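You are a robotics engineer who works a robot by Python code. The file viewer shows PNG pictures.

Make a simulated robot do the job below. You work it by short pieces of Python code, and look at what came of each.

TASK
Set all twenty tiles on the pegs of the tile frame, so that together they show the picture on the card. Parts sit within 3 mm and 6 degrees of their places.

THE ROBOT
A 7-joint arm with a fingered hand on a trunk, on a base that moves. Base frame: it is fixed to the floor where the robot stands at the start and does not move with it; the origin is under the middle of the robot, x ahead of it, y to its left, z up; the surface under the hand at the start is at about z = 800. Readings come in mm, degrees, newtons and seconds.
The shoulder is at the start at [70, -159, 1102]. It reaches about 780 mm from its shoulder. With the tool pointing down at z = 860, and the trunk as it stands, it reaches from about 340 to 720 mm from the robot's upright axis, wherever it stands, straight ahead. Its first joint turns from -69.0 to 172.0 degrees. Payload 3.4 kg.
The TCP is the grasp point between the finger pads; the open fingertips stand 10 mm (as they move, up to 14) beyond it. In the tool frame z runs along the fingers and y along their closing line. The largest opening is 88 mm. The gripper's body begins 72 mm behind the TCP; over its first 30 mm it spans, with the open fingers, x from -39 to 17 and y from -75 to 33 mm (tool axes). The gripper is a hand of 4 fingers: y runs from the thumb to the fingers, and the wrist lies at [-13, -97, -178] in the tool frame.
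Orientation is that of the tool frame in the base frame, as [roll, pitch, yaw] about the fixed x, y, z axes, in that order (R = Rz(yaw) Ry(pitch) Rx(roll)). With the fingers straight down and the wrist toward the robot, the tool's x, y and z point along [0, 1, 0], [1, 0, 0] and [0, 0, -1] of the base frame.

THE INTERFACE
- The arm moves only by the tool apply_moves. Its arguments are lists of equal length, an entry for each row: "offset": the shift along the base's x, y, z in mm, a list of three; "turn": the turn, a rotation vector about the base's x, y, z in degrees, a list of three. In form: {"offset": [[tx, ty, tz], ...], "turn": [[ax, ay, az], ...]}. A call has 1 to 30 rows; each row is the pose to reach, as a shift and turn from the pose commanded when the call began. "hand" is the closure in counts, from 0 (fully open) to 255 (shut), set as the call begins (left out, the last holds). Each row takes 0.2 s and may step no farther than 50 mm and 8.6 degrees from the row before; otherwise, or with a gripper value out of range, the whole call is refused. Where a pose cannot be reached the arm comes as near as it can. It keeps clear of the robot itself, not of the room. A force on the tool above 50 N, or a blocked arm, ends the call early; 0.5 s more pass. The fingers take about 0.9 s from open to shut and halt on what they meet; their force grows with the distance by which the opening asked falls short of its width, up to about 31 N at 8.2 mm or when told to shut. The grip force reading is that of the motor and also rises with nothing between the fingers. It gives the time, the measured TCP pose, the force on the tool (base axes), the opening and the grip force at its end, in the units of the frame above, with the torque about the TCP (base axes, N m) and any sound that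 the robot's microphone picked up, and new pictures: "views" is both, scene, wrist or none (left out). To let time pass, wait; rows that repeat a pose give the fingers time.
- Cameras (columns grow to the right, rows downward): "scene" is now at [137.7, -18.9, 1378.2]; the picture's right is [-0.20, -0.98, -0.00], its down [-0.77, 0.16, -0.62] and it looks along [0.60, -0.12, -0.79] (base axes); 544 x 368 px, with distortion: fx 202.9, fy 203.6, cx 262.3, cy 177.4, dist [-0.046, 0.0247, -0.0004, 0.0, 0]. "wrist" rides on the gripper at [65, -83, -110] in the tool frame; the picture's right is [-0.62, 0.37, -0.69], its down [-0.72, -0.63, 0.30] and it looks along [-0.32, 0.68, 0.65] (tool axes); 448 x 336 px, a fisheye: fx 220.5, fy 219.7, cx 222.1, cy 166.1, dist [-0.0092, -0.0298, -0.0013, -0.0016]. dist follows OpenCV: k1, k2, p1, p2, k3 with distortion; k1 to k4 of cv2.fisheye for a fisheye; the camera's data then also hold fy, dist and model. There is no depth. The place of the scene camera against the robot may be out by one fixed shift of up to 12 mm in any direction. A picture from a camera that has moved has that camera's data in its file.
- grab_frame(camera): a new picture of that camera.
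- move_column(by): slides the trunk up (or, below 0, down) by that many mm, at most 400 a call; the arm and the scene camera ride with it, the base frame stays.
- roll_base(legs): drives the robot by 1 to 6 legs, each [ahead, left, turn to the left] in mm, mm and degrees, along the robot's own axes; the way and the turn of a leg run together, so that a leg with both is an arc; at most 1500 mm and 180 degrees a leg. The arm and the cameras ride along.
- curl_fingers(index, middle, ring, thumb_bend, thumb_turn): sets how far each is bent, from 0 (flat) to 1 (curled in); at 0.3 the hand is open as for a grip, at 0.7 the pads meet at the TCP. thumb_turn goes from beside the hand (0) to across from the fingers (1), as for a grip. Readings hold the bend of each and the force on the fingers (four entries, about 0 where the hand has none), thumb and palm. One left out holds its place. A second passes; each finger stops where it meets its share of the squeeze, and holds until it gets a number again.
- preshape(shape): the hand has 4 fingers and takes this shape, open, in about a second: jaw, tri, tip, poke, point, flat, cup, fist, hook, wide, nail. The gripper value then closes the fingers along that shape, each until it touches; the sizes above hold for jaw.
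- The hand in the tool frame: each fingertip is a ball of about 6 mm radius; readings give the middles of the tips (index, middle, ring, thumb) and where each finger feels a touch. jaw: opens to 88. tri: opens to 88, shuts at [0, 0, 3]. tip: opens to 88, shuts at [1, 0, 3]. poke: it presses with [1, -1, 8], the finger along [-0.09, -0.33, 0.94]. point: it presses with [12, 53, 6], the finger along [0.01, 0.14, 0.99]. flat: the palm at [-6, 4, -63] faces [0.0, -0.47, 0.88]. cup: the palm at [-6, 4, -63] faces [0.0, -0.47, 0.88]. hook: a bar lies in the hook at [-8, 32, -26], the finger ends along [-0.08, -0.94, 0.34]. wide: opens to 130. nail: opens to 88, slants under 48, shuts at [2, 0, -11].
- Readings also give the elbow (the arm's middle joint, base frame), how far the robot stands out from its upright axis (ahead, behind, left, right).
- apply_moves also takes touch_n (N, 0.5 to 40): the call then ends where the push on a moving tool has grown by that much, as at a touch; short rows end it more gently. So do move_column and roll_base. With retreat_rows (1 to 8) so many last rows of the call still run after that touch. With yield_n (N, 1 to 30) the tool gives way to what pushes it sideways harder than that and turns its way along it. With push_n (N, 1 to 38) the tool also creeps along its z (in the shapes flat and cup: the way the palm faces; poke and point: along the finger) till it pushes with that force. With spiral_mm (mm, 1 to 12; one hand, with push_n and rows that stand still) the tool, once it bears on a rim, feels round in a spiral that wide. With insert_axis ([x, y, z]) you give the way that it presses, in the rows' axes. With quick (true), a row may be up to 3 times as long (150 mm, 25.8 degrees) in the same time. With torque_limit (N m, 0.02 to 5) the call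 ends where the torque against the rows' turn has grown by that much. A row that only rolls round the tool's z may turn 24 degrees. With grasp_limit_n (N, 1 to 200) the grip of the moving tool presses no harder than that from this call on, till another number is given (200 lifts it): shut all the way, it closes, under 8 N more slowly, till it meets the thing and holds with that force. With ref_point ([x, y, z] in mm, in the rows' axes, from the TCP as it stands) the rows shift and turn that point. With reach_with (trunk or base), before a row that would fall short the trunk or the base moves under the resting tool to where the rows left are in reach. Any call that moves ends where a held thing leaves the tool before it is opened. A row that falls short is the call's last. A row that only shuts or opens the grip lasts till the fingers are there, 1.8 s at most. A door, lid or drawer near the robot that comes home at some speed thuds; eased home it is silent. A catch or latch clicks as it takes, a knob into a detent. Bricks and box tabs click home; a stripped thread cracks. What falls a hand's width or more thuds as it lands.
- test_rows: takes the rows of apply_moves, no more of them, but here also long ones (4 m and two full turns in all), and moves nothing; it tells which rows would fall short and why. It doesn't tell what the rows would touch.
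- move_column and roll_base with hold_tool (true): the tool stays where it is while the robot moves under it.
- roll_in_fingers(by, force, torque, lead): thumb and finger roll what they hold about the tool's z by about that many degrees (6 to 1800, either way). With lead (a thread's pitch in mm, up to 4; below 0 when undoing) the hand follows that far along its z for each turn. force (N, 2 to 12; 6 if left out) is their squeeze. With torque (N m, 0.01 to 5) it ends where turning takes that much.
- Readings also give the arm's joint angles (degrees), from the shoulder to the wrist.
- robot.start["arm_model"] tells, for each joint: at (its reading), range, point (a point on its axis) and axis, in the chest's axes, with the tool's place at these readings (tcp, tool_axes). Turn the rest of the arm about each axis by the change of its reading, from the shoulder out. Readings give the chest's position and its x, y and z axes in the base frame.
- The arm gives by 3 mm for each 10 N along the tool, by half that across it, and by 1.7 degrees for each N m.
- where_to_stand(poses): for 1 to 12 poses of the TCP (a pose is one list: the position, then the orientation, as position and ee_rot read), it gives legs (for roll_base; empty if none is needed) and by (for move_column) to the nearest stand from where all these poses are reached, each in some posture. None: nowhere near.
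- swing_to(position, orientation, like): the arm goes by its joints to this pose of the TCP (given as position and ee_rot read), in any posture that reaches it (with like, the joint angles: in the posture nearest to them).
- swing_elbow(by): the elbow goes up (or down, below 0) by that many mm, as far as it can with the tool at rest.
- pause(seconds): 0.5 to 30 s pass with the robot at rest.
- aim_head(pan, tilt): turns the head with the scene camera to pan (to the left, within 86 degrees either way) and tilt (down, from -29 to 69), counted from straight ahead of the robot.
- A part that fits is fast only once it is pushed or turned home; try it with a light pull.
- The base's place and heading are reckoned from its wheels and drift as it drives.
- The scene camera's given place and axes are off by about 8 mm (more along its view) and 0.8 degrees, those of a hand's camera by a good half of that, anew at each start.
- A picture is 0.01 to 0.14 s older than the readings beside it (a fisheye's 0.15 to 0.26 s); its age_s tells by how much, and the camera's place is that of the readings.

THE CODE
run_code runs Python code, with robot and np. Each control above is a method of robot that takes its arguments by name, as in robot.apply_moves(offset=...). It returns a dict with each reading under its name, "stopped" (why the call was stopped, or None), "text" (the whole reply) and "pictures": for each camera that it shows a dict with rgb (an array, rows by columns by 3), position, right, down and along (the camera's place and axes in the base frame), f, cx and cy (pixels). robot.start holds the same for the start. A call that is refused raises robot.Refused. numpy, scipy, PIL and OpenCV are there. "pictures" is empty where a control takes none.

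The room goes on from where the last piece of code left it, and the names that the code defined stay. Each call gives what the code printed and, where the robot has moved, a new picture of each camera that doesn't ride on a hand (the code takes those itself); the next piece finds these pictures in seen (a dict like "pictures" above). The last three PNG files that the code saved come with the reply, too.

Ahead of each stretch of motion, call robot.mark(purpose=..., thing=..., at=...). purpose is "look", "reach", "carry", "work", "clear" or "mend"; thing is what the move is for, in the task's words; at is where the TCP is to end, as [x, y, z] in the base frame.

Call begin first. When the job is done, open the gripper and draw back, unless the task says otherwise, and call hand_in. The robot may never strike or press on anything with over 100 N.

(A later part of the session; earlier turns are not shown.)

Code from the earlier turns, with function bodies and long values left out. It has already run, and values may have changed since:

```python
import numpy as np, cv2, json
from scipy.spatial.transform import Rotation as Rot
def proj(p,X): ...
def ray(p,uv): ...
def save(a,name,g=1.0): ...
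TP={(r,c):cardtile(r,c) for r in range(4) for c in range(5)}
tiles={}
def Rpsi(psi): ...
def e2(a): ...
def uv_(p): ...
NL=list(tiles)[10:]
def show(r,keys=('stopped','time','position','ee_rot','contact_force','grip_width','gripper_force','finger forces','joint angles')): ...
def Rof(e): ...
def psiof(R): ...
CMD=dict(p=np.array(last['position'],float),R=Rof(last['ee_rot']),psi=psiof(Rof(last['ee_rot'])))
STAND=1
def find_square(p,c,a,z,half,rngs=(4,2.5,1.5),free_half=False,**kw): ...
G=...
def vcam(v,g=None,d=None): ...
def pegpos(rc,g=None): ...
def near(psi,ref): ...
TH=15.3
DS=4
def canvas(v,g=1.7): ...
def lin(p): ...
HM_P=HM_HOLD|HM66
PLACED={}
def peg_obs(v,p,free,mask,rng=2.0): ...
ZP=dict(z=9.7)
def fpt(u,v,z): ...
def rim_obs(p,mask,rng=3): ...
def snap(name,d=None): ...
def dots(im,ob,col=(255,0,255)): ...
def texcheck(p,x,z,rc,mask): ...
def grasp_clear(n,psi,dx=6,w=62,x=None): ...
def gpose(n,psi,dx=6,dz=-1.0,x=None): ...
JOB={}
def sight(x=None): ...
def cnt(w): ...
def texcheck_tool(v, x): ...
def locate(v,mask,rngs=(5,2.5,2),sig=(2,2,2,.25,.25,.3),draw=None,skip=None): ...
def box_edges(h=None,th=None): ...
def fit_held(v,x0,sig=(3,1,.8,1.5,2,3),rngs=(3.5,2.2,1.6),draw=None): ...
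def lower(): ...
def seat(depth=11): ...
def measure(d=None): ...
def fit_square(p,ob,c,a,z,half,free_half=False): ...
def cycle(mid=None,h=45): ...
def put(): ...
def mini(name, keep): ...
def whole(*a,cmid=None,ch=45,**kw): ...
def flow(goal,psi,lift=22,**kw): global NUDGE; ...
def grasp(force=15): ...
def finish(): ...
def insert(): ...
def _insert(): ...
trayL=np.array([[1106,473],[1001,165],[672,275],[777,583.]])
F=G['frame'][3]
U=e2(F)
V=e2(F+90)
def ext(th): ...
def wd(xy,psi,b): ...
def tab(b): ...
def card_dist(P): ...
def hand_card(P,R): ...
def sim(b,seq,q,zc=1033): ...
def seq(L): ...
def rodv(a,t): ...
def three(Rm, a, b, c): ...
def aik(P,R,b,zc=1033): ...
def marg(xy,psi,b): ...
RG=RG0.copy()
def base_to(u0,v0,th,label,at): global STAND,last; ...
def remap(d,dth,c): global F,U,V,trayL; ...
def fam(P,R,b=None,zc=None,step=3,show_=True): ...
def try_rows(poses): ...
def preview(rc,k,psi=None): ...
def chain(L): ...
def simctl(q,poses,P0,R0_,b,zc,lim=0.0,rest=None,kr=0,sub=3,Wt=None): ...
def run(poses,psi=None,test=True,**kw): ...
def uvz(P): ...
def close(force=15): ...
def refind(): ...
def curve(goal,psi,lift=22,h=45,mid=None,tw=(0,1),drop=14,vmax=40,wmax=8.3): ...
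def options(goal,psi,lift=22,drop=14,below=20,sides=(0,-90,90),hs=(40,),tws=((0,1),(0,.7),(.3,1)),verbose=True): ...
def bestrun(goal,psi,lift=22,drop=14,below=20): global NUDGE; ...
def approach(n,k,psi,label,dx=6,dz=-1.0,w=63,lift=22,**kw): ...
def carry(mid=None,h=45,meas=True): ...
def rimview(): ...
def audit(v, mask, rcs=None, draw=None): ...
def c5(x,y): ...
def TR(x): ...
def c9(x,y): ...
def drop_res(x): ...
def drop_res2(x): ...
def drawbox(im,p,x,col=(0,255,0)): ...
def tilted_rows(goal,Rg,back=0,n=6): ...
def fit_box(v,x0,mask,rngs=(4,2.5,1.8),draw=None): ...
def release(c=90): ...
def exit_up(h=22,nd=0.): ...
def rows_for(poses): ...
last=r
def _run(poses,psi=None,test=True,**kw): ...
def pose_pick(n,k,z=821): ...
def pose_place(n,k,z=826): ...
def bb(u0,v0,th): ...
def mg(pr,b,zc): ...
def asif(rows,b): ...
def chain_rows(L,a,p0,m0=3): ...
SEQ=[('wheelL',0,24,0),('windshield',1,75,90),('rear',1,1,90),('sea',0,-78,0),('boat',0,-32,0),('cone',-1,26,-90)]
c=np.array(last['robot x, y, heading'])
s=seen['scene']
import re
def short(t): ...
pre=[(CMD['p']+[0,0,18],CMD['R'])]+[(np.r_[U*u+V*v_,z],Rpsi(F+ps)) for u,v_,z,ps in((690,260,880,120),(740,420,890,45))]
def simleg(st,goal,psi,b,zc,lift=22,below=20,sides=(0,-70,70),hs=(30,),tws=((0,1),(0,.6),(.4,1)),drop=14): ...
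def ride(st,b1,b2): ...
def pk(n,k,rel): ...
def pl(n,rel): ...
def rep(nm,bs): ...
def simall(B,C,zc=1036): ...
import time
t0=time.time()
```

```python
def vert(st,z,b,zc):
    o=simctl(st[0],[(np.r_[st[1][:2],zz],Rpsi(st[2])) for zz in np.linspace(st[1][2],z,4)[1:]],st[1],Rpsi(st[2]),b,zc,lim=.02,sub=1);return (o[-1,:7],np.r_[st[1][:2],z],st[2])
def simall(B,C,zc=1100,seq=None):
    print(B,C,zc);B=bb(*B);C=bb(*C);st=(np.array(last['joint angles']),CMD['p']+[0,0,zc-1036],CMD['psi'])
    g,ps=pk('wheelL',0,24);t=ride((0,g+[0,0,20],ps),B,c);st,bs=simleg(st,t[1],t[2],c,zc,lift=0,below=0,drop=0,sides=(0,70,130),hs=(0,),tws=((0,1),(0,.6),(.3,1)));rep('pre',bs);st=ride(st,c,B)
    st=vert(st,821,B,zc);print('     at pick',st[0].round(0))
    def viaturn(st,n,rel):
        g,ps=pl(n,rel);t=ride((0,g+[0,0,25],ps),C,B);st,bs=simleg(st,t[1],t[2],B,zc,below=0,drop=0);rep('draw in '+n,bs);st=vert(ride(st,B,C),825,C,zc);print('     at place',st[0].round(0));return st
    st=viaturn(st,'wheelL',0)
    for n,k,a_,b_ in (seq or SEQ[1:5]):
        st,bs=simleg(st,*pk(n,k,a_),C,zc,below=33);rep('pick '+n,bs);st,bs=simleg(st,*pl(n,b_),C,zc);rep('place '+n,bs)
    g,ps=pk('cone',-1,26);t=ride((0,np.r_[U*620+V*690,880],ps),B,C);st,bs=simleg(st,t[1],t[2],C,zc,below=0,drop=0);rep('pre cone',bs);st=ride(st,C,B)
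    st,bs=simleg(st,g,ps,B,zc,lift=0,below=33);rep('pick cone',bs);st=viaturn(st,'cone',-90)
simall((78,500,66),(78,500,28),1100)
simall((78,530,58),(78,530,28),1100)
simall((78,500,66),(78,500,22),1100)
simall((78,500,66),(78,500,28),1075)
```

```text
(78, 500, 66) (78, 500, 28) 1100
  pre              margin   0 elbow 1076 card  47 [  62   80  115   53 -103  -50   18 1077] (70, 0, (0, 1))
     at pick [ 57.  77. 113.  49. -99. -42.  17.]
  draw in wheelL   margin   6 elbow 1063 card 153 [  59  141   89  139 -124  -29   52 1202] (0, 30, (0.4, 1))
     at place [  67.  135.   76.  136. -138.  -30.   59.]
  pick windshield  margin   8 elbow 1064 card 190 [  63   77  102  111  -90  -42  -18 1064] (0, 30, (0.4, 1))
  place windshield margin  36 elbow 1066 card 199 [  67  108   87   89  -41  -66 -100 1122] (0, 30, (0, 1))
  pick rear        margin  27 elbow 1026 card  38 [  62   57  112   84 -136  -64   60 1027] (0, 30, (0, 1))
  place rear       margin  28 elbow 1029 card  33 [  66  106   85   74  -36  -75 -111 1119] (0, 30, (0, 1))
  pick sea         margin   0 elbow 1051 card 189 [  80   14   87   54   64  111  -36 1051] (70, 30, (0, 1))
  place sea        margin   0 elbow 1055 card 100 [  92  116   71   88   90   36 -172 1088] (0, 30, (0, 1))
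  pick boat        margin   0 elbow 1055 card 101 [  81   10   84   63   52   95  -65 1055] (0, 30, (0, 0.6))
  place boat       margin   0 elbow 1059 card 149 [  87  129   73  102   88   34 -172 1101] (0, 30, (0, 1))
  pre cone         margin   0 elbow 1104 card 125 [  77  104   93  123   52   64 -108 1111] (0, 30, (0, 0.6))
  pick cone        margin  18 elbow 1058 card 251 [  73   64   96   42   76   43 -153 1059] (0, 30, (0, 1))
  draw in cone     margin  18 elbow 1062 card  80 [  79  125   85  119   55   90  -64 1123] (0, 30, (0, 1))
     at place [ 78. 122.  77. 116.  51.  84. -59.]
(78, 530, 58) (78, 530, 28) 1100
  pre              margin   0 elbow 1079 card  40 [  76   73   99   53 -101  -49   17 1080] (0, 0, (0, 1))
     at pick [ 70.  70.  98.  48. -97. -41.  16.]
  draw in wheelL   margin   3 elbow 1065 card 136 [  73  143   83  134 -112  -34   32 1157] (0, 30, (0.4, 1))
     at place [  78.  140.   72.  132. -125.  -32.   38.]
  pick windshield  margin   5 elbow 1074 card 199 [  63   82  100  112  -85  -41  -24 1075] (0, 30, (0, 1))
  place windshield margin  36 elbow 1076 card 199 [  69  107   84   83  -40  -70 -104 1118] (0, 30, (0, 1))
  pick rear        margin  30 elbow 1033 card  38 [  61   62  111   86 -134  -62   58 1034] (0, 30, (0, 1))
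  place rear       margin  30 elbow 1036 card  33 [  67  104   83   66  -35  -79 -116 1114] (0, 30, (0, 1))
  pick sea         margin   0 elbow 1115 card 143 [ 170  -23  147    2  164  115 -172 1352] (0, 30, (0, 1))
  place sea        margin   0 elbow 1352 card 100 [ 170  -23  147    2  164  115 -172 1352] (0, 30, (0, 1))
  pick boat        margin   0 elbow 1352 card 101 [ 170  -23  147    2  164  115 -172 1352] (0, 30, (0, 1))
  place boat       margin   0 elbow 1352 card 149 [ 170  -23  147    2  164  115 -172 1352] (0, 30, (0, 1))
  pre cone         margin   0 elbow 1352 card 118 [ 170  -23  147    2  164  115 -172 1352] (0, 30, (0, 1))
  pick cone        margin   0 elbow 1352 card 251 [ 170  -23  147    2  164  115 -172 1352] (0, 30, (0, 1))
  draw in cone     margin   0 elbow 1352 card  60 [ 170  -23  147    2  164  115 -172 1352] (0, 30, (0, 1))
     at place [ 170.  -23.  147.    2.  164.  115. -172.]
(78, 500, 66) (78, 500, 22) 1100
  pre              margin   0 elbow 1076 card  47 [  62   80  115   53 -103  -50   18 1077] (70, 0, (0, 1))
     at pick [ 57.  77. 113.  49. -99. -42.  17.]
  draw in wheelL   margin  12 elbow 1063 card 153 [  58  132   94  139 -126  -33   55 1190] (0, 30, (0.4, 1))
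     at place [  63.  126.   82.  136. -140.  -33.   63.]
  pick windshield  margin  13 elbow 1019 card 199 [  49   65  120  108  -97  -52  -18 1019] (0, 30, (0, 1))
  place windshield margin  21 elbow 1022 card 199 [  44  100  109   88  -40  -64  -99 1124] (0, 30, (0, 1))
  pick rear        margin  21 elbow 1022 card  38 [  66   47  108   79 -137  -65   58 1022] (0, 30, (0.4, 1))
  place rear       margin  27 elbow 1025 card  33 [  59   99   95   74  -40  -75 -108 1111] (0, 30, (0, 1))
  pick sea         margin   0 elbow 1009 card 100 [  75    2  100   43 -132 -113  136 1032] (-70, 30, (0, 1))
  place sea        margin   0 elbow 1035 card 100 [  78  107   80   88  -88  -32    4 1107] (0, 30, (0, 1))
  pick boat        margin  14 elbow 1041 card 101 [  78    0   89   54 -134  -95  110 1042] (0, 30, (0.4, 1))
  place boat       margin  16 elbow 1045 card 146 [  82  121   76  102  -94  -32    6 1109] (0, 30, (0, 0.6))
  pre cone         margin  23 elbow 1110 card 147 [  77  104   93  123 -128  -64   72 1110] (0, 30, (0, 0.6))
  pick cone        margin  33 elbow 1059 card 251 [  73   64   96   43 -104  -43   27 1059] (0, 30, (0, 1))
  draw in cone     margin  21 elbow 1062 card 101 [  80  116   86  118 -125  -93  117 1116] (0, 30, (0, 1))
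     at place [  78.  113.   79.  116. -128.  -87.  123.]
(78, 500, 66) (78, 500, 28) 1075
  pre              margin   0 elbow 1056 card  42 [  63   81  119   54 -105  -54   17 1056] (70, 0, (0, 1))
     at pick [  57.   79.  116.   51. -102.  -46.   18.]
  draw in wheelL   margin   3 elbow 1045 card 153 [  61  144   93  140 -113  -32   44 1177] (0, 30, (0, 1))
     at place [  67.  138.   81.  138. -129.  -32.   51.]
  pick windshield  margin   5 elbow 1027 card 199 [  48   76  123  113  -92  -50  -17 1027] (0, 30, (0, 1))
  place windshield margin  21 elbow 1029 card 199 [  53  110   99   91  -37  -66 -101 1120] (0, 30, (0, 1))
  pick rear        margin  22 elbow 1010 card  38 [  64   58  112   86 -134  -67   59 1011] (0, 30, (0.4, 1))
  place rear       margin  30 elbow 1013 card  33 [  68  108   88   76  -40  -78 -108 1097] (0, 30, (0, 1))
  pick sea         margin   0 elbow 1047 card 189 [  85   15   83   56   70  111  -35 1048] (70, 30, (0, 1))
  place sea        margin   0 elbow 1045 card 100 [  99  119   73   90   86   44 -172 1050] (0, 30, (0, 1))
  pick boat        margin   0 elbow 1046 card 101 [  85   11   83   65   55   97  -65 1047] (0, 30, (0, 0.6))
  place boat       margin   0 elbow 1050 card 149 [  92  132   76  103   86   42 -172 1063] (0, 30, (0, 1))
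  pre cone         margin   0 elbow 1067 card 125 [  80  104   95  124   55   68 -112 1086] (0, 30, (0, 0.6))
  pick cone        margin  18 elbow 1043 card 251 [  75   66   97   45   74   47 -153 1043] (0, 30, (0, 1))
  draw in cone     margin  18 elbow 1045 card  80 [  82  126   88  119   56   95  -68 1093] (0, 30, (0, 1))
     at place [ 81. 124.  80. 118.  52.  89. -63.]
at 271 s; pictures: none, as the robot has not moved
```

```python
W1=('windshield',1,75,90);R1=('rear',1,1,90);S0=('sea',0,-78,0);S1=('sea',1,12,90);B0=('boat',0,-32,0);B1=('boat',1,58,90)
simall((78,500,66),(78,500,28),1100,[S0,W1,R1,B1])
simall((78,500,66),(78,500,33),1120,[S0,W1,R1,B1])
simall((78,500,66),(72,490,22),1100,[W1,R1,B1,S1])
```

```text
(78, 500, 66) (78, 500, 28) 1100
  pre              margin   0 elbow 1076 card  47 [  62   80  115   53 -103  -50   18 1077] (70, 0, (0, 1))
     at pick [ 57.  77. 113.  49. -99. -42.  17.]
  draw in wheelL   margin   6 elbow 1063 card 153 [  59  141   89  139 -124  -29   52 1202] (0, 30, (0.4, 1))
     at place [  67.  135.   76.  136. -138.  -30.   59.]
  pick sea         margin   0 elbow 1053 card 180 [  81   14   86   54 -114 -110  144 1054] (0, 30, (0, 1))
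  place sea        margin   2 elbow 1057 card 100 [  95  117   70   88  -92  -37    0 1082] (0, 30, (0, 1))
  pick windshield  margin  27 elbow 1082 card 101 [  88   77   73  111  -86  -37  -18 1089] (0, 30, (0, 1))
  place windshield margin  35 elbow 1084 card 199 [  95  110   69   89  -53  -72  -94 1084] (0, 30, (0, 1))
  pick rear        margin  35 elbow 1075 card  38 [  83   58   81   84 -127  -56   68 1076] (0, 30, (0, 1))
  place rear       margin  29 elbow 1078 card  33 [  94  108   69   74  -49  -80 -105 1086] (0, 30, (0, 1))
  pick boat        margin  31 elbow 1073 card 186 [  85   36   79   86 -112  -42   31 1074] (0, 30, (0, 1))
  place boat       margin  22 elbow 1077 card 187 [  89  101   66   52  -41  -88 -120 1089] (0, 30, (0, 0.6))
  pre cone         margin  23 elbow 1090 card 125 [  61  104  106  123 -127  -61   74 1128] (0, 30, (0, 1))
  pick cone        margin  33 elbow 1046 card 251 [  65   63  112   43 -112  -47   25 1046] (0, 30, (0, 1))
  draw in cone     margin  22 elbow 1049 card  80 [  63  125   93  119 -120  -83  121 1164] (0, 30, (0, 1))
     at place [  62.  120.   86.  116. -124.  -78.  126.]
(78, 500, 66) (78, 500, 33) 1120
  pre              margin   0 elbow 1098 card  17 [  69   80  101   52  -98  -45   18 1098] (0, 0, (0, 1))
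     at pick [ 63.  76.  99.  46. -93. -37.  17.]
  draw in wheelL   margin   1 elbow 1083 card 149 [  66  146   78  138 -127  -28   49 1201] (0, 30, (0.4, 1))
     at place [  75.  142.   66.  134. -139.  -29.   53.]
  pick sea         margin   3 elbow 1077 card 180 [  82   22   79   59 -109 -106  149 1077] (0, 30, (0, 1))
  place sea        margin   6 elbow 1081 card 100 [  99  123   66   86  -91  -36   -4 1089] (0, 30, (0, 1))
  pick windshield  margin  21 elbow 1090 card 101 [  90   83   67  112  -87  -33  -20 1109] (0, 30, (0, 1))
  place windshield margin  28 elbow 1090 card 199 [ 100  116   64   87  -55  -73  -96 1091] (0, 30, (0, 1))
  pick rear        margin  28 elbow 1091 card  38 [  82   65   79   86 -129  -53   71 1094] (0, 30, (0, 1))
  place rear       margin  29 elbow 1095 card  33 [  98  114   64   72  -50  -80 -108 1095] (0, 30, (0, 1))
  pick boat        margin  29 elbow 1086 card 186 [  83   43   78   89 -116  -40   34 1086] (0, 30, (0, 1))
  place boat       margin  22 elbow 1089 card 187 [  96  105   57   48  -39  -88 -124 1100] (0, 30, (0, 0.6))
  pre cone         margin  22 elbow 1101 card 111 [  52  104  110  123 -131  -58   78 1154] (0, 30, (0, 1))
  pick cone        margin  26 elbow 1052 card 251 [  60   60  119   39 -115  -45   23 1053] (0, 30, (0, 1))
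  draw in cone     margin  17 elbow 1055 card  69 [  53  129   90  117 -118  -72  126 1214] (0, 30, (0, 1))
     at place [  53.  124.   84.  114. -123.  -68.  132.]
(78, 500, 66) (72, 490, 22) 1100
  pre              margin   0 elbow 1076 card  47 [  62   80  115   53 -103  -50   18 1077] (70, 0, (0, 1))
     at pick [ 57.  77. 113.  49. -99. -42.  17.]
  draw in wheelL   margin  12 elbow 1063 card 153 [  59  130   95  140 -127  -36   57 1183] (0, 30, (0, 0.6))
     at place [  63.  124.   83.  137. -141.  -35.   65.]
  pick windshield  margin  13 elbow 1019 card 199 [  52   63  117  106  -97  -52  -18 1019] (0, 30, (0, 1))
  place windshield margin  24 elbow 1022 card 199 [  47   99  109   89  -42  -64  -97 1119] (0, 30, (0, 1))
  pick rear        margin  20 elbow 1006 card  38 [  61   44  116   76 -140  -67   54 1006] (0, 30, (0, 1))
  place rear       margin  24 elbow 1009 card  33 [  50   98  104   75  -38  -73 -107 1114] (0, 30, (0, 1))
  pick boat        margin  26 elbow 1004 card 186 [  67   24  106   76 -122  -55   17 1004] (0, 30, (0, 1))
  place boat       margin  26 elbow 1007 card 178 [  53   93  100   55  -37  -85 -118 1097] (0, 30, (0, 1))
  pick sea         margin  21 elbow 1014 card 170 [  69   33  100   92 -143  -75   72 1015] (0, 30, (0.4, 1))
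  place sea        margin  12 elbow 1018 card 141 [  67   72  101   22  -50  -98 -121 1061] (-70, 30, (0, 1))
  pre cone         margin   8 elbow 1064 card 119 [  63  104  104  123 -128  -62   74 1126] (-70, 30, (0.4, 1))
  pick cone        margin  33 elbow 1047 card 251 [  66   63  110   43 -111  -46   25 1048] (0, 30, (0, 1))
  draw in cone     margin  25 elbow 1050 card 108 [  65  114   97  118 -121  -90  122 1141] (0, 30, (0, 1))
     at place [  63.  111.   91.  116. -125.  -84.  127.]
at 271 s; pictures: none, as the robot has not moved
```

```python
robot.mark(purpose='clear',thing=JOB['label'],at=(CMD['p']+[0,0,69]).tolist())
r=robot.move_column(by=69);last=r;show(r,('stopped','time','position','ee_rot','contact_force','finger forces','chest position','joint angles'))
CMD['p']=np.array(r['position'],float)
v=snap('exit');im=canvas(v);locate(v,HM_P,draw=im);print(audit(v,HM_P,draw=im));save(im[:,100:1600],'w.png')
```

```text
{'stopped': None, 'time': 271.9, 'position': [730.2, -18.8, 897.7], 'ee_rot': [-179.8, 0.3, -107.7], 'contact_force': [0.0, -0.5, -0.8], 'finger forces': [0.0, 0.0, 0.0, 0.0, 0.1, 0.0], 'chest position': [186.8, 295.6, 1105.2], 'joint angles': [63.2, 104.0, 93.4, 44.8, -64.4, -115.2, -172.4]}
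locate d [-1.6   0.35  0.09 -0.14  0.05  0.01] sd [0.2  0.31 0.31] peg/rim/tile [(55, 0.3), (24, 0.46), (111, 0.23)]
{(0, 4): (0.1, 0.3, 0.8, 0.05), (3, 3): (0.1, 0.1, 0.9, 0.3), (0, 3): (-0.4, -0.3, 0.0, 0.17), (1, 3): (-0.3, -0.5, 0.1, 0.16), (1, 2): (-1.1, -0.5, 0.2, 0.15), (0, 0): (0.2, 0.5, 0.4, 0.21), (0, 2): (0.2, 0.0, 0.3, 0.27)}
at 272 s; pictures: scene, w.png
```

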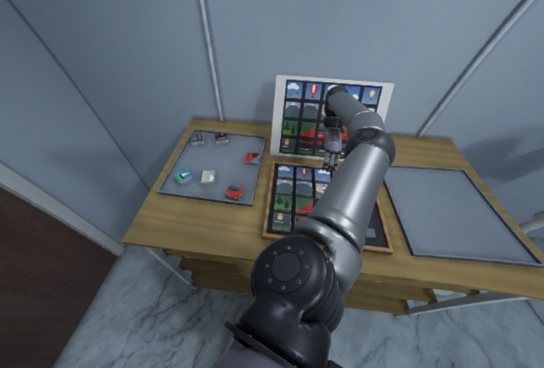

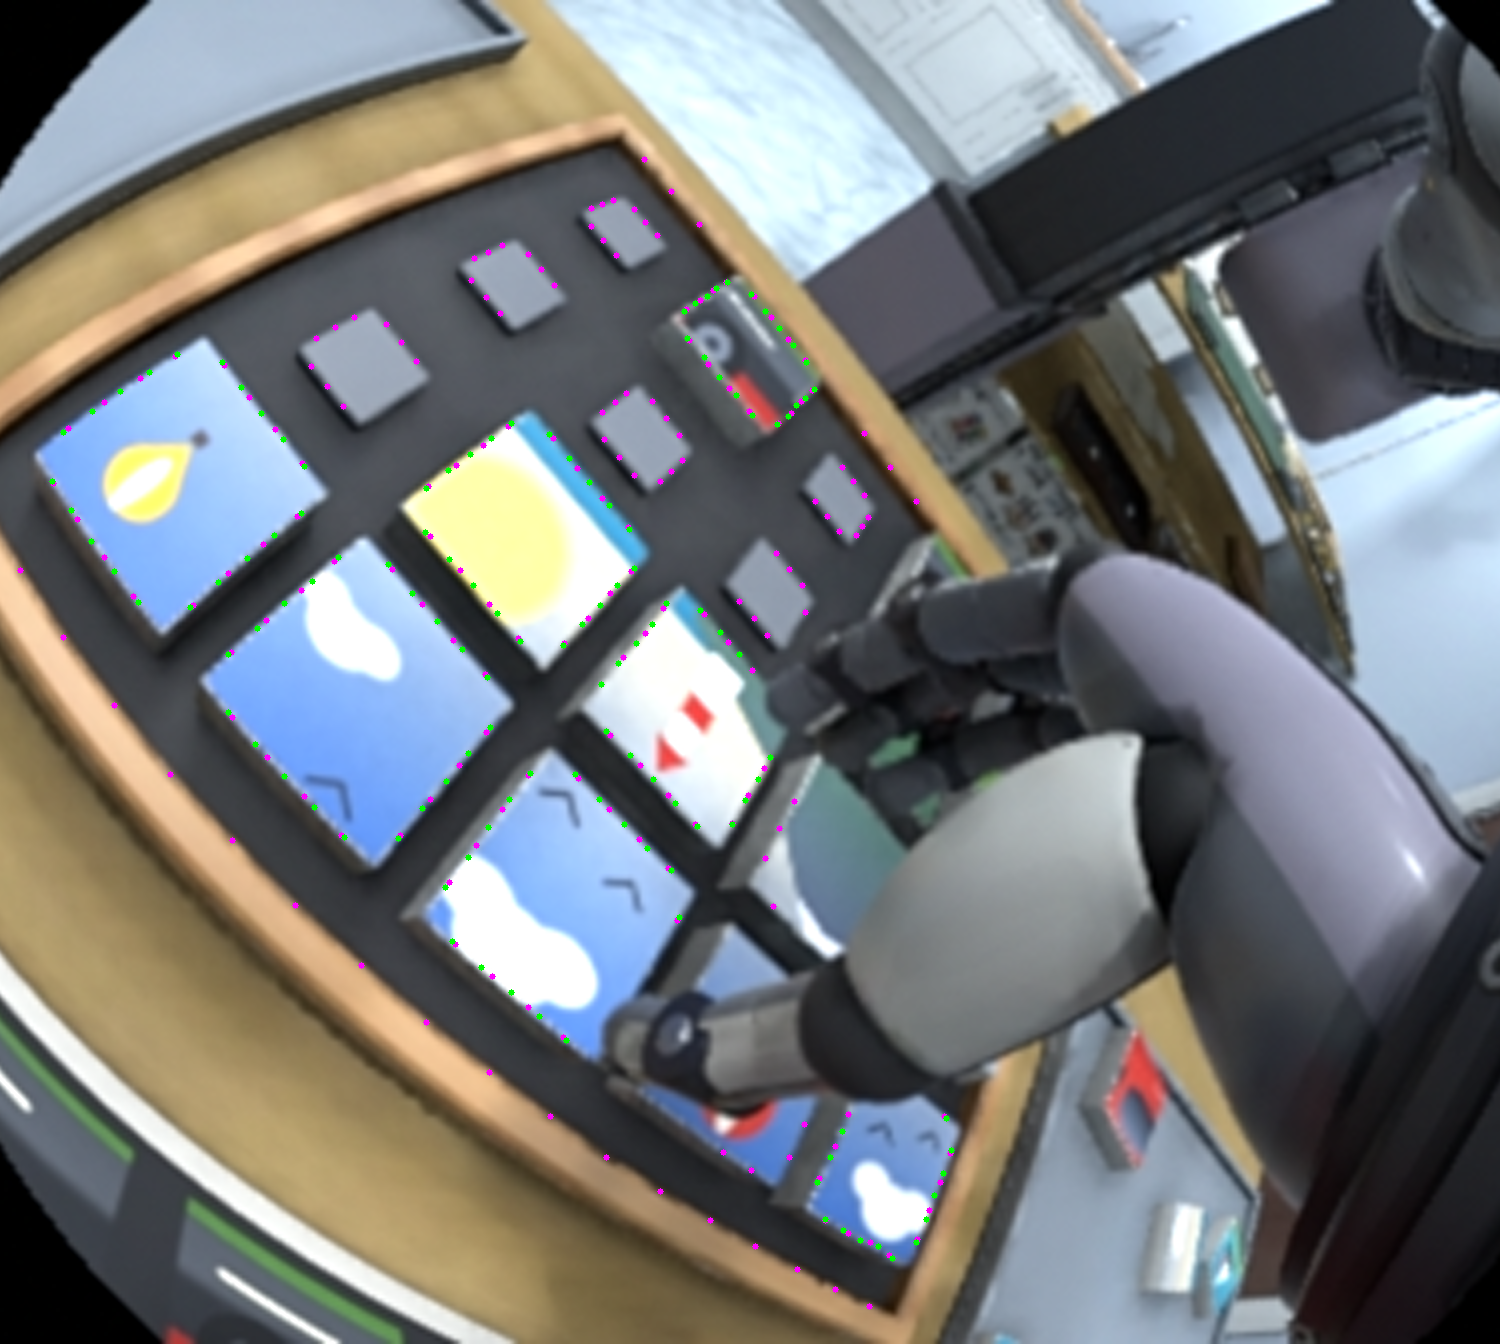

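```python
c=np.array(last['robot x, y, heading']);thA=c[2]-F;print(uv_(c),thA)
B=bb(77,497,thA);g,ps=gpose('wheelL',F+24,6,0);hov=np.r_[g[:2],860];t=ride((0,hov,ps),B,c);print(uvz(t[1]),t[2]-F)
O=options(t[1],t[2],lift=0,drop=0,below=0,sides=(45,70,110),hs=(0,),tws=((0,1),(0,.7),(.2,1)));print(len(O))
print(grasp_clear('wheelL',ps,6,61))
```

```text
[ 78.37104698 343.07106989] 69.5737978400887
[863.8952609  505.64024746 860.        ] 24.4325719319829
45 0 (0, 1) 20 margin 0.0 elbow 1087.0 card 7 [ 62.  84. 107.  52. -96. -44.  17.] every row is in reach
45 0 (0, 0.7) 22 margin 0.0 elbow 1119.0 card -2 [-17. 114. 147.  67. -59. -27.  17.] every row is in reach
45 0 (0.2, 1) 21 margin 0.0 elbow 1088.0 card 4 [ 66.  84. 103.  52. -95. -44.  17.] every row is in reach
70 0 (0, 1) 20 margin 0.0 elbow 1085.0 card 13 [ 59.  84. 111.  52. -97. -44.  17.] every row is in reach
70 0 (0, 0.7) 22 margin 0.0 elbow 1120.0 card 13 [-29. 115. 147.  62. -47. -25.  10.] every row is in reach
70 0 (0.2, 1) 21 margin 0.0 elbow 1088.0 card 11 [ 67.  84. 102.  52. -95. -44.  17.] every row is in reach
110 0 (0, 1) 20 margin 0.0 elbow 1083.0 card 16 [ 55.  83. 116.  52. -98. -45.  17.] every row is in reach
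110 0 (0, 0.7) 23 margin 0.0 elbow 1121.0 card 16 [-40. 117. 147.  57. -31. -23.   0.] every row is in reach
110 0 (0.2, 1) 21 margin 1.0 elbow 1087.0 card 16 [ 64.  84. 105.  52. -96. -44.  17.] every row is in reach
5
((59.4, 'cone'), array([ 4.1, -1.9, -7.8, 68. ]))
at 272 s; pictures: scene
```

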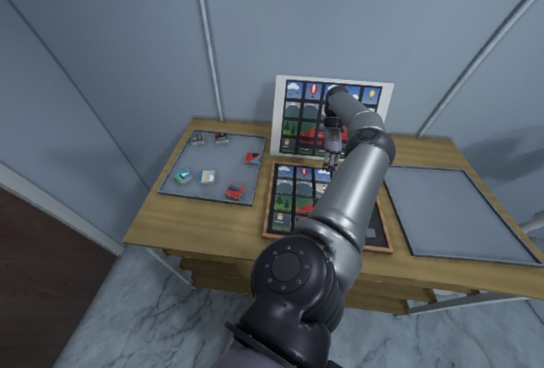

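```python
pre=np.r_[U*838+V*510,874]
O=options(pre,t[2],lift=0,drop=0,below=0,sides=(70,100),hs=(0,),tws=((0,1),(.15,1)));print(len(O),[round(hand_card(*p_)) for p_ in O[0]])
robot.mark(purpose='reach',thing='left wheel tile',at=g.tolist())
r=run(O[0],t[2],hand=cnt(62));show(r,('stopped','time','position','contact_force','grip_width','shape','elbow','joint angles'))
if not r['stopped']:
    r=base_to(77,497,thA,'left wheel tile',g)
    v=snap('B0');p=vcam(v);im=canvas(v,1.5)
    for n in('wheelL','cone'):
        x=tiles[n]['fine'];o=find_square(p,x[:2],x[2],G['tz'],G['th'],mask=HM_P,rngs=(7,3,2,1.5),nseg=6)
        if o is not None: print(n,x.round(1),o[0][:3].round(1),o[1].round(2),np.bincount([k[0] for k in o[2]],minlength=4));dots(im,[k[1] for k in o[2]])
    save(im[:,100:1600],'w.png')
```

```text
70 0 (0, 1) 20 margin 0.0 elbow 1098.0 card 27 [  50.   89.  119.   63. -101.  -46.   25.] every row is in reach
70 0 (0.15, 1) 21 margin 0.0 elbow 1099.0 card 26 [  58.   89.  111.   63. -101.  -46.   25.] every row is in reach
100 0 (0, 1) 20 margin 0.0 elbow 1098.0 card 27 [  46.   89.  124.   63. -101.  -46.   25.] every row is in reach
100 0 (0.15, 1) 21 margin 1.0 elbow 1099.0 card 27 [  55.   89.  114.   63. -101.  -46.   25.] every row is in reach
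4 [62, 64, 67, 71, 75, 79, 83, 86, 85, 82, 70, 61, 55, 51, 43, 35, 30, 27, 27, 27]
preview: lowest elbow [ 528.  282. 1099.] end [  51.   89.  118.   63. -101.  -46.   25.] [ 528.  282. 1099.] card hand/elbow 27 303
{'stopped': None, 'time': 276.4, 'position': [959.4, 208.1, 875.3], 'contact_force': [0.2, 0.4, 0.1], 'grip_width': 59.1, 'shape': 'jaw', 'elbow': [585.4, 96.0, 1096.8], 'joint angles': [57.8, 89.1, 112.9, 62.9, -100.9, -47.4, 25.1]}
legs [[143.8  55.    0. ]]
{'stopped': None, 'time': 278.1, 'position': [1008.3, 354.8, 874.4], 'ee_rot': [-179.3, 0.0, 95.5], 'robot x, y, heading': [235.1, 446.4, 50.5], 'stands out': [470.0, 259.0, 263.0, 715.0], 'chest position': [235.8, 442.3, 1103.4], 'joint angles': [57.8, 89.1, 112.8, 62.9, -100.9, -47.3, 25.1]}
base uv [ 75.4 498.9]
wheelL [1027.5  337.3    5.3] [1027.4  338.3    5.2] 0.4 [6 6 3 3]
cone [1039.6  441.9   96.5] [1038.4  443.7   98.2] 0.57 [6 6 6 6]
at 278 s; pictures: scene, w.png
```

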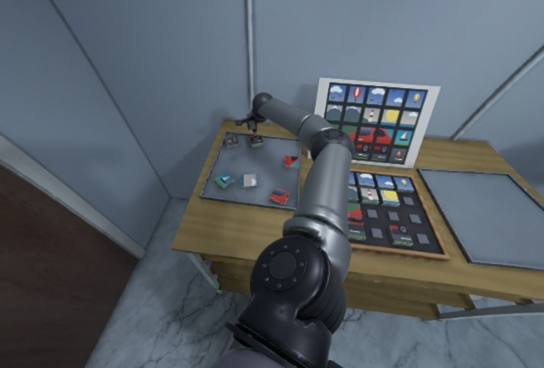

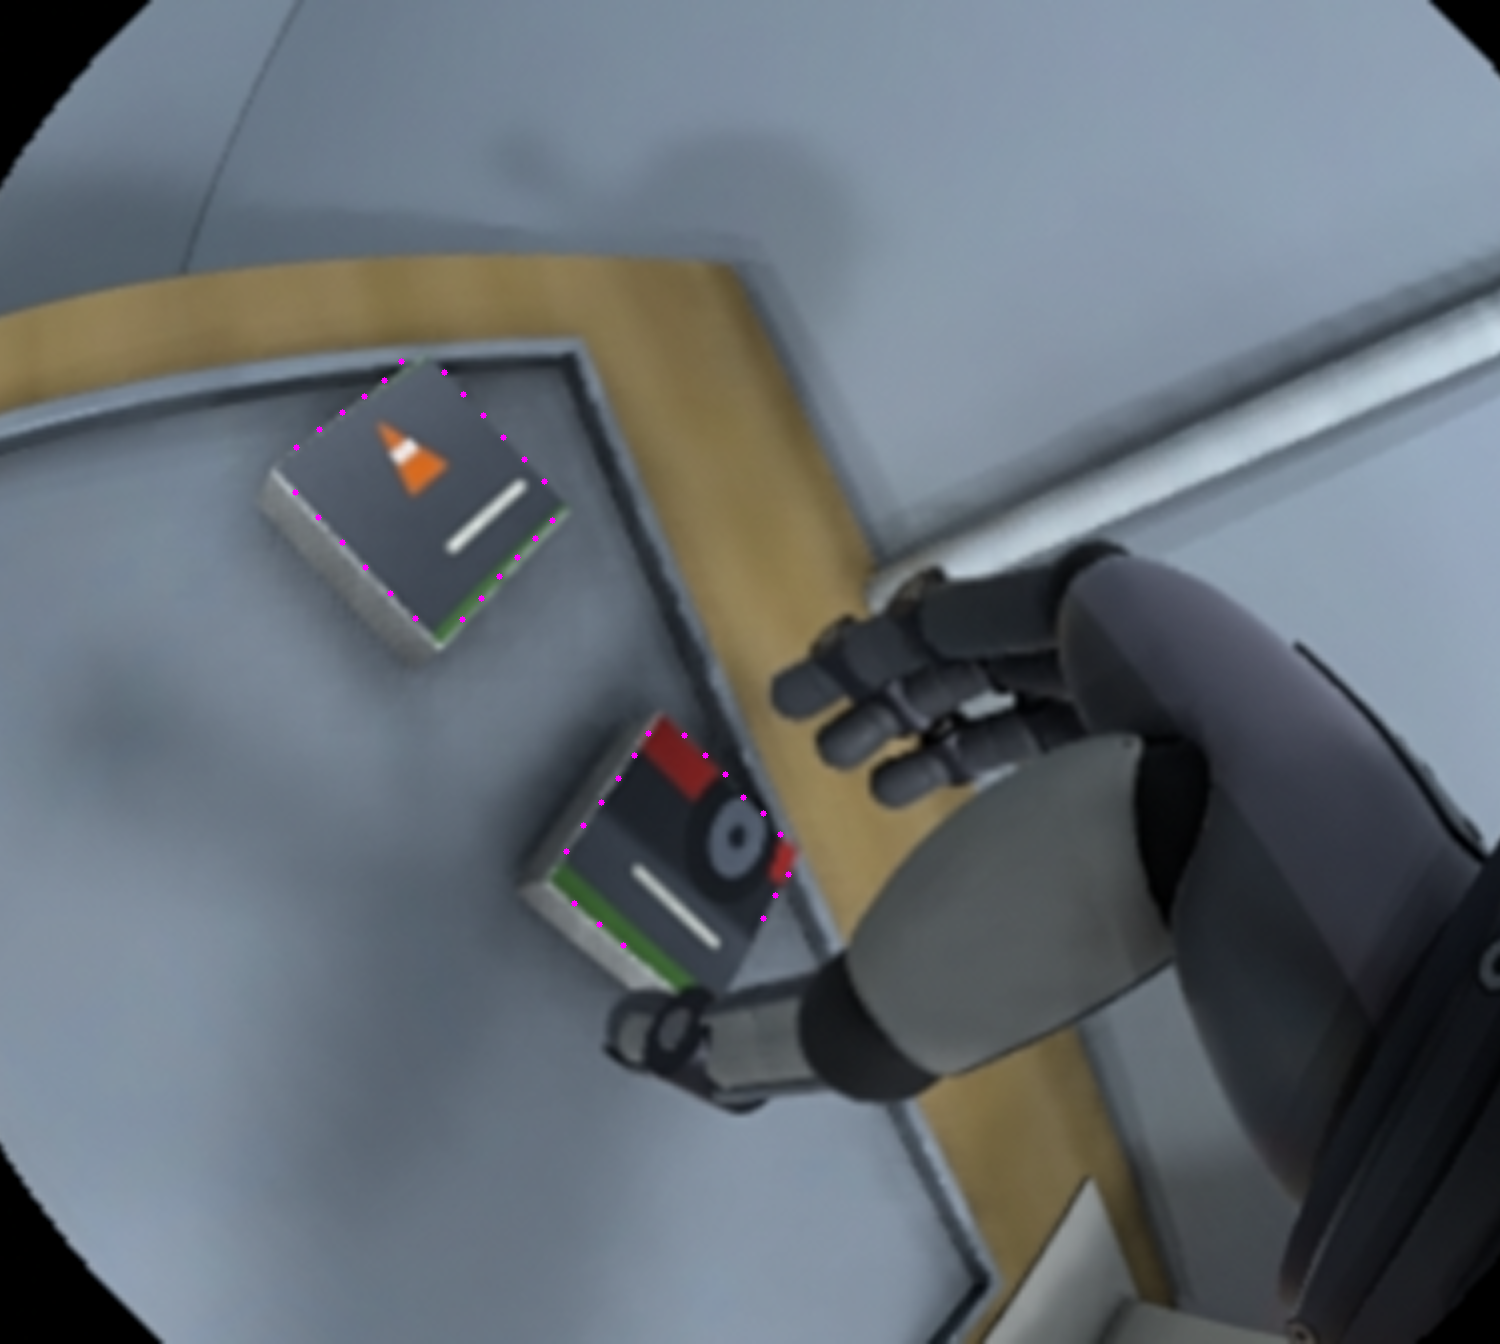

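```python
tiles['cone']['fine']=np.array([1038.4,443.7,97.5])
JOB.clear();JOB.update(n='wheelL',k=0,label='left wheel tile',dx=7,dz=-1.0,w=63,rc=tiles['wheelL']['rc'],pull=9)
print(sight());rimview()
tg,ps=gpose('wheelL',CMD['psi'],7,-1,JOB['x']);print(try_rows([(tg+[0,0,20],Rpsi(ps)),(tg,Rpsi(ps))]).split('\n')[0])
```

```text
wheelL was [1027.5  337.3    5.3] now [1027.4  338.3    5.2] rms 0.41 [6 6 3 3] card match [(((3, 2), 0), 0.968), (((3, 3), 0), 0.889)]
True
((59.6, 'cone'), array([ 3.9, -2. , -7.9, 69.7]))
every row is in reach
at 278 s; pictures: scene, w.png, a.png
```

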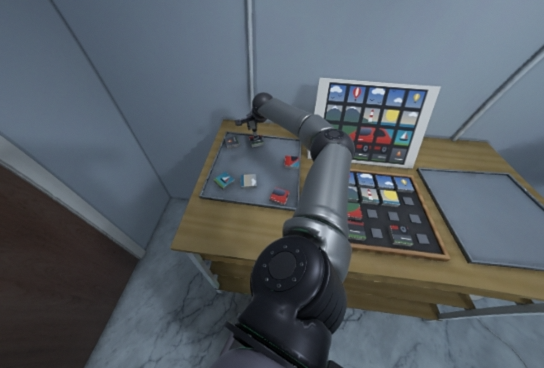

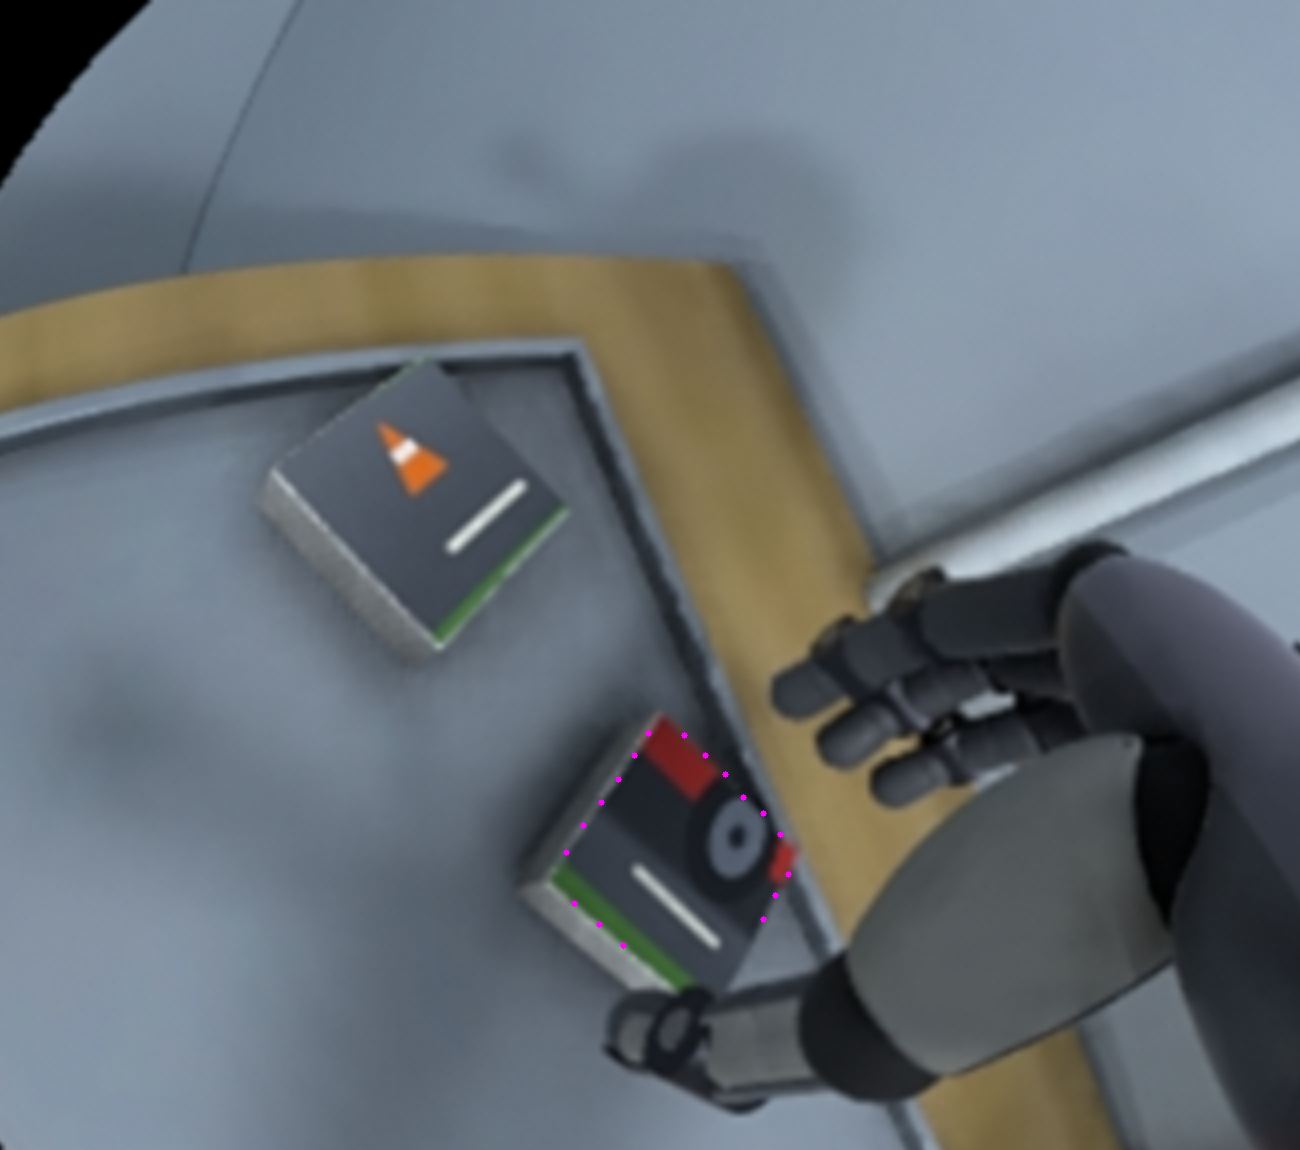

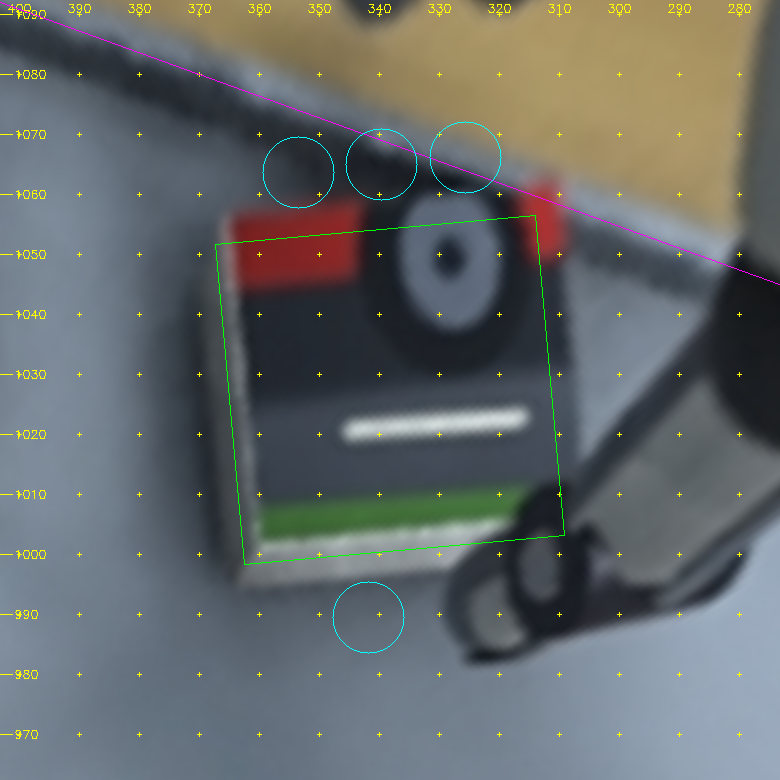

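```python
JOB['pull']=11;ok=grasp();print(ok);show(last)
```

```text
before closing: card match [(((3, 2), 0), 0.885), (((3, 3), 0), 0.873)] 0.88
open fit [-9.8  3.   0.4] 0.3
grip 49.8 [3.8, 2.3, 1.7, 0.1, 8.1, 0.0] [[5.4, 28.5, 4.0], [-8.8, 26.9, 4.2], [-22.7, 26.6, 0.8], [0.5, -27.4, 1.5]] [0.1, 0.3, 1.2]
held [-9.69 -1.47  0.51  0.24 -0.07  1.03] {'top+x': (7, 0.01), 'top-y': (2, 0.08), 'top+y': (6, 0.02), 'bot+x': (6, -0.16), 'bot-y': (2, -0.24), 'vert+y': (1, 0.11)} 0.21
True
{'stopped': None, 'time': 282.9, 'position': [1018.5, 345.3, 821.2], 'ee_rot': [-179.2, -0.1, 95.1], 'contact_force': [0.1, 0.3, 1.2], 'grip_width': 49.8, 'gripper_force': 14.7, 'finger forces': [3.8, 2.3, 1.7, 0.1, 8.1, 0.0], 'joint angles': [54.5, 83.7, 108.5, 53.6, -95.5, -39.4, 20.9]}
at 283 s; pictures: scene, g.png
```

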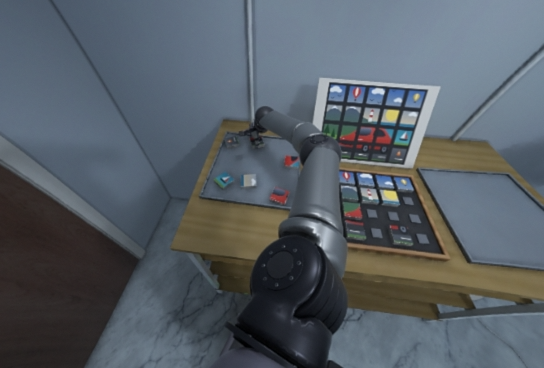

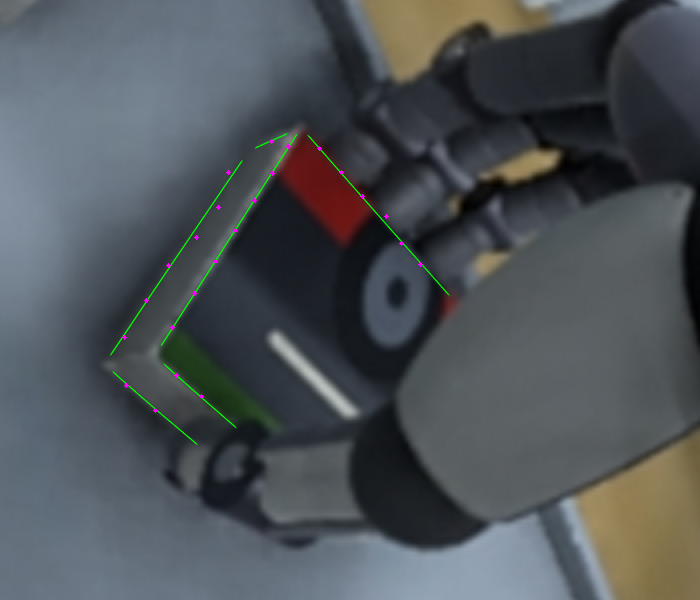

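```python
c=np.array(last['robot x, y, heading']);Cst=np.r_[c[:2],F+29]
def place_goal():
    x=JOB['held'];psi=JOB.get('ppsi',G['frame'][3]+90*JOB['k'])+x[5]
    return np.r_[pegpos(JOB['rc'])-x[0]*e2(psi+90)-x[1]*e2(psi),G['frame'][2]+TH+x[2]+14],psi
g,psi=place_goal();t=ride((0,g+[0,0,22],psi),Cst,c);print(uvz(t[1]),t[2]-F)
O=options(t[1],t[2],lift=22,drop=0,below=45,sides=(0,50,-50),hs=(25,),tws=((0,1),(.3,1)));print(len(O))
for th in np.linspace(c[2],Cst[2],5):
    s_=ride(t,c,np.r_[c[:2],th]);print(uvz(s_[1]).round(0),round(hand_card(s_[1],Rpsi(s_[2]))))
```

```text
[564.90711169 569.3789728  868.30569613] 41.70187273856928
0 25 (0, 1) 11 margin 7.0 elbow 1082.0 card 157 [  67.  135.   75.  135. -141.  -29.   60.] every row is in reach
0 25 (0.3, 1) 11 margin 7.0 elbow 1082.0 card 157 [  66.  134.   75.  135. -141.  -29.   61.] every row is in reach
50 25 (0, 1) 12 margin 7.0 elbow 1082.0 card 138 [  68.  135.   74.  135. -140.  -29.   59.] every row is in reach
50 25 (0.3, 1) 12 margin 7.0 elbow 1082.0 card 139 [  68.  135.   75.  135. -140.  -29.   59.] every row is in reach
-50 25 (0, 1) 12 margin 7.0 elbow 1082.0 card 157 [  67.  135.   75.  135. -141.  -29.   60.] every row is in reach
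-50 25 (0.3, 1) 12 margin 7.0 elbow 1082.0 card 157 [  66.  134.   75.  135. -141.  -29.   61.] every row is in reach
6
[565. 569. 868.] 238
[570. 483. 868.] 184
[560. 396. 868.] 179
[535. 313. 868.] 202
[495. 236. 868.] 241
at 283 s; pictures: scene
```

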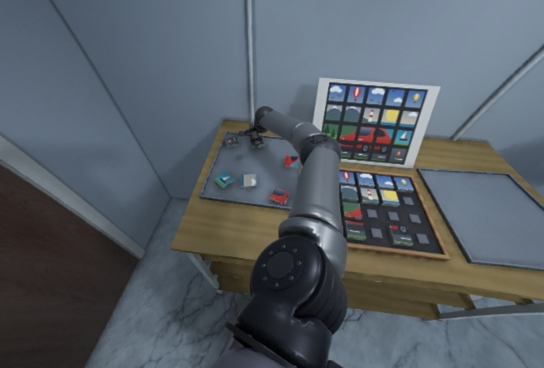

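```python
def base_turn(th,purpose,label,at):
    global last,STAND
    hd=last['robot x, y, heading'][2];robot.mark(purpose=purpose,thing=label,at=[float(i) for i in at])
    r=robot.roll_base(legs=[[0,0,float(F+th-hd)]]);last=r;show(r,('stopped','time','position','ee_rot','robot x, y, heading','grip_width','finger forces','chest position','joint angles'))
    R=Rof(r['ee_rot']);ps=near(psiof(R),CMD['psi']+r['robot x, y, heading'][2]-hd);CMD.update(p=np.array(r['position'],float),R=Rpsi(ps),psi=ps)
    STAND+=1;G['stand'][STAND]=G['stand'][STAND-1].copy();return r
robot.mark(purpose='carry',thing=JOB['label'],at=(g-[0,0,19]).tolist())
r=run(O[0],t[2]);show(r,('stopped','time','position','contact_force','grip_width','finger forces','elbow','joint angles'))
if not r['stopped'] and r['grip_width']>44:
    r=base_turn(29,'carry',JOB['label'],g-[0,0,19])
    MAP_B=(G['frame'].copy(),{n:tiles[n]['fine'].copy() for n in NL},trayL.copy())
    v=snap('C0');im=canvas(v);p=vcam(v)
    for rc in TP:
        z=G['frame'][2]+(ZP['z'] if rc in PLACED else 0);h=G['th'] if rc in PLACED else G['ph']
        q=proj(p,np.array([np.r_[pegpos(rc)+e2(F+45+90*i)*h*2**.5,z] for i in range(4)]));cv2.polylines(im,[np.int32(q*DS+DS/2)],True,(0,255,0),1)
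    save(im[:,100:1700],'w.png')
```

```text
preview: lowest elbow [ 528.  456. 1082.] end [  59.  140.   87.  139. -126.  -28.   53.] [ 382.  278. 1204.] card hand/elbow 157 296
{'stopped': None, 'time': 286.2, 'position': [716.9, 354.2, 868.8], 'contact_force': [-0.2, 0.0, -0.9], 'grip_width': 47.0, 'finger forces': [7.7, 4.6, 2.6, 0.0, 14.9, 0.1], 'elbow': [455.6, 139.4, 1206.9], 'joint angles': [58.2, 139.5, 88.7, 138.9, -125.4, -28.5, 53.7]}
{'stopped': None, 'time': 288.6, 'position': [553.5, 67.8, 868.7], 'ee_rot': [-179.5, 0.1, 73.6], 'robot x, y, heading': [235.8, 439.6, 11.3], 'grip_width': 47.1, 'finger forces': [7.7, 4.4, 2.6, 0.0, 14.6, 0.0], 'chest position': [233.6, 441.5, 1104.5], 'joint angles': [58.2, 139.4, 88.7, 138.9, -125.4, -28.5, 53.7]}
at 289 s; pictures: scene, w.png
```

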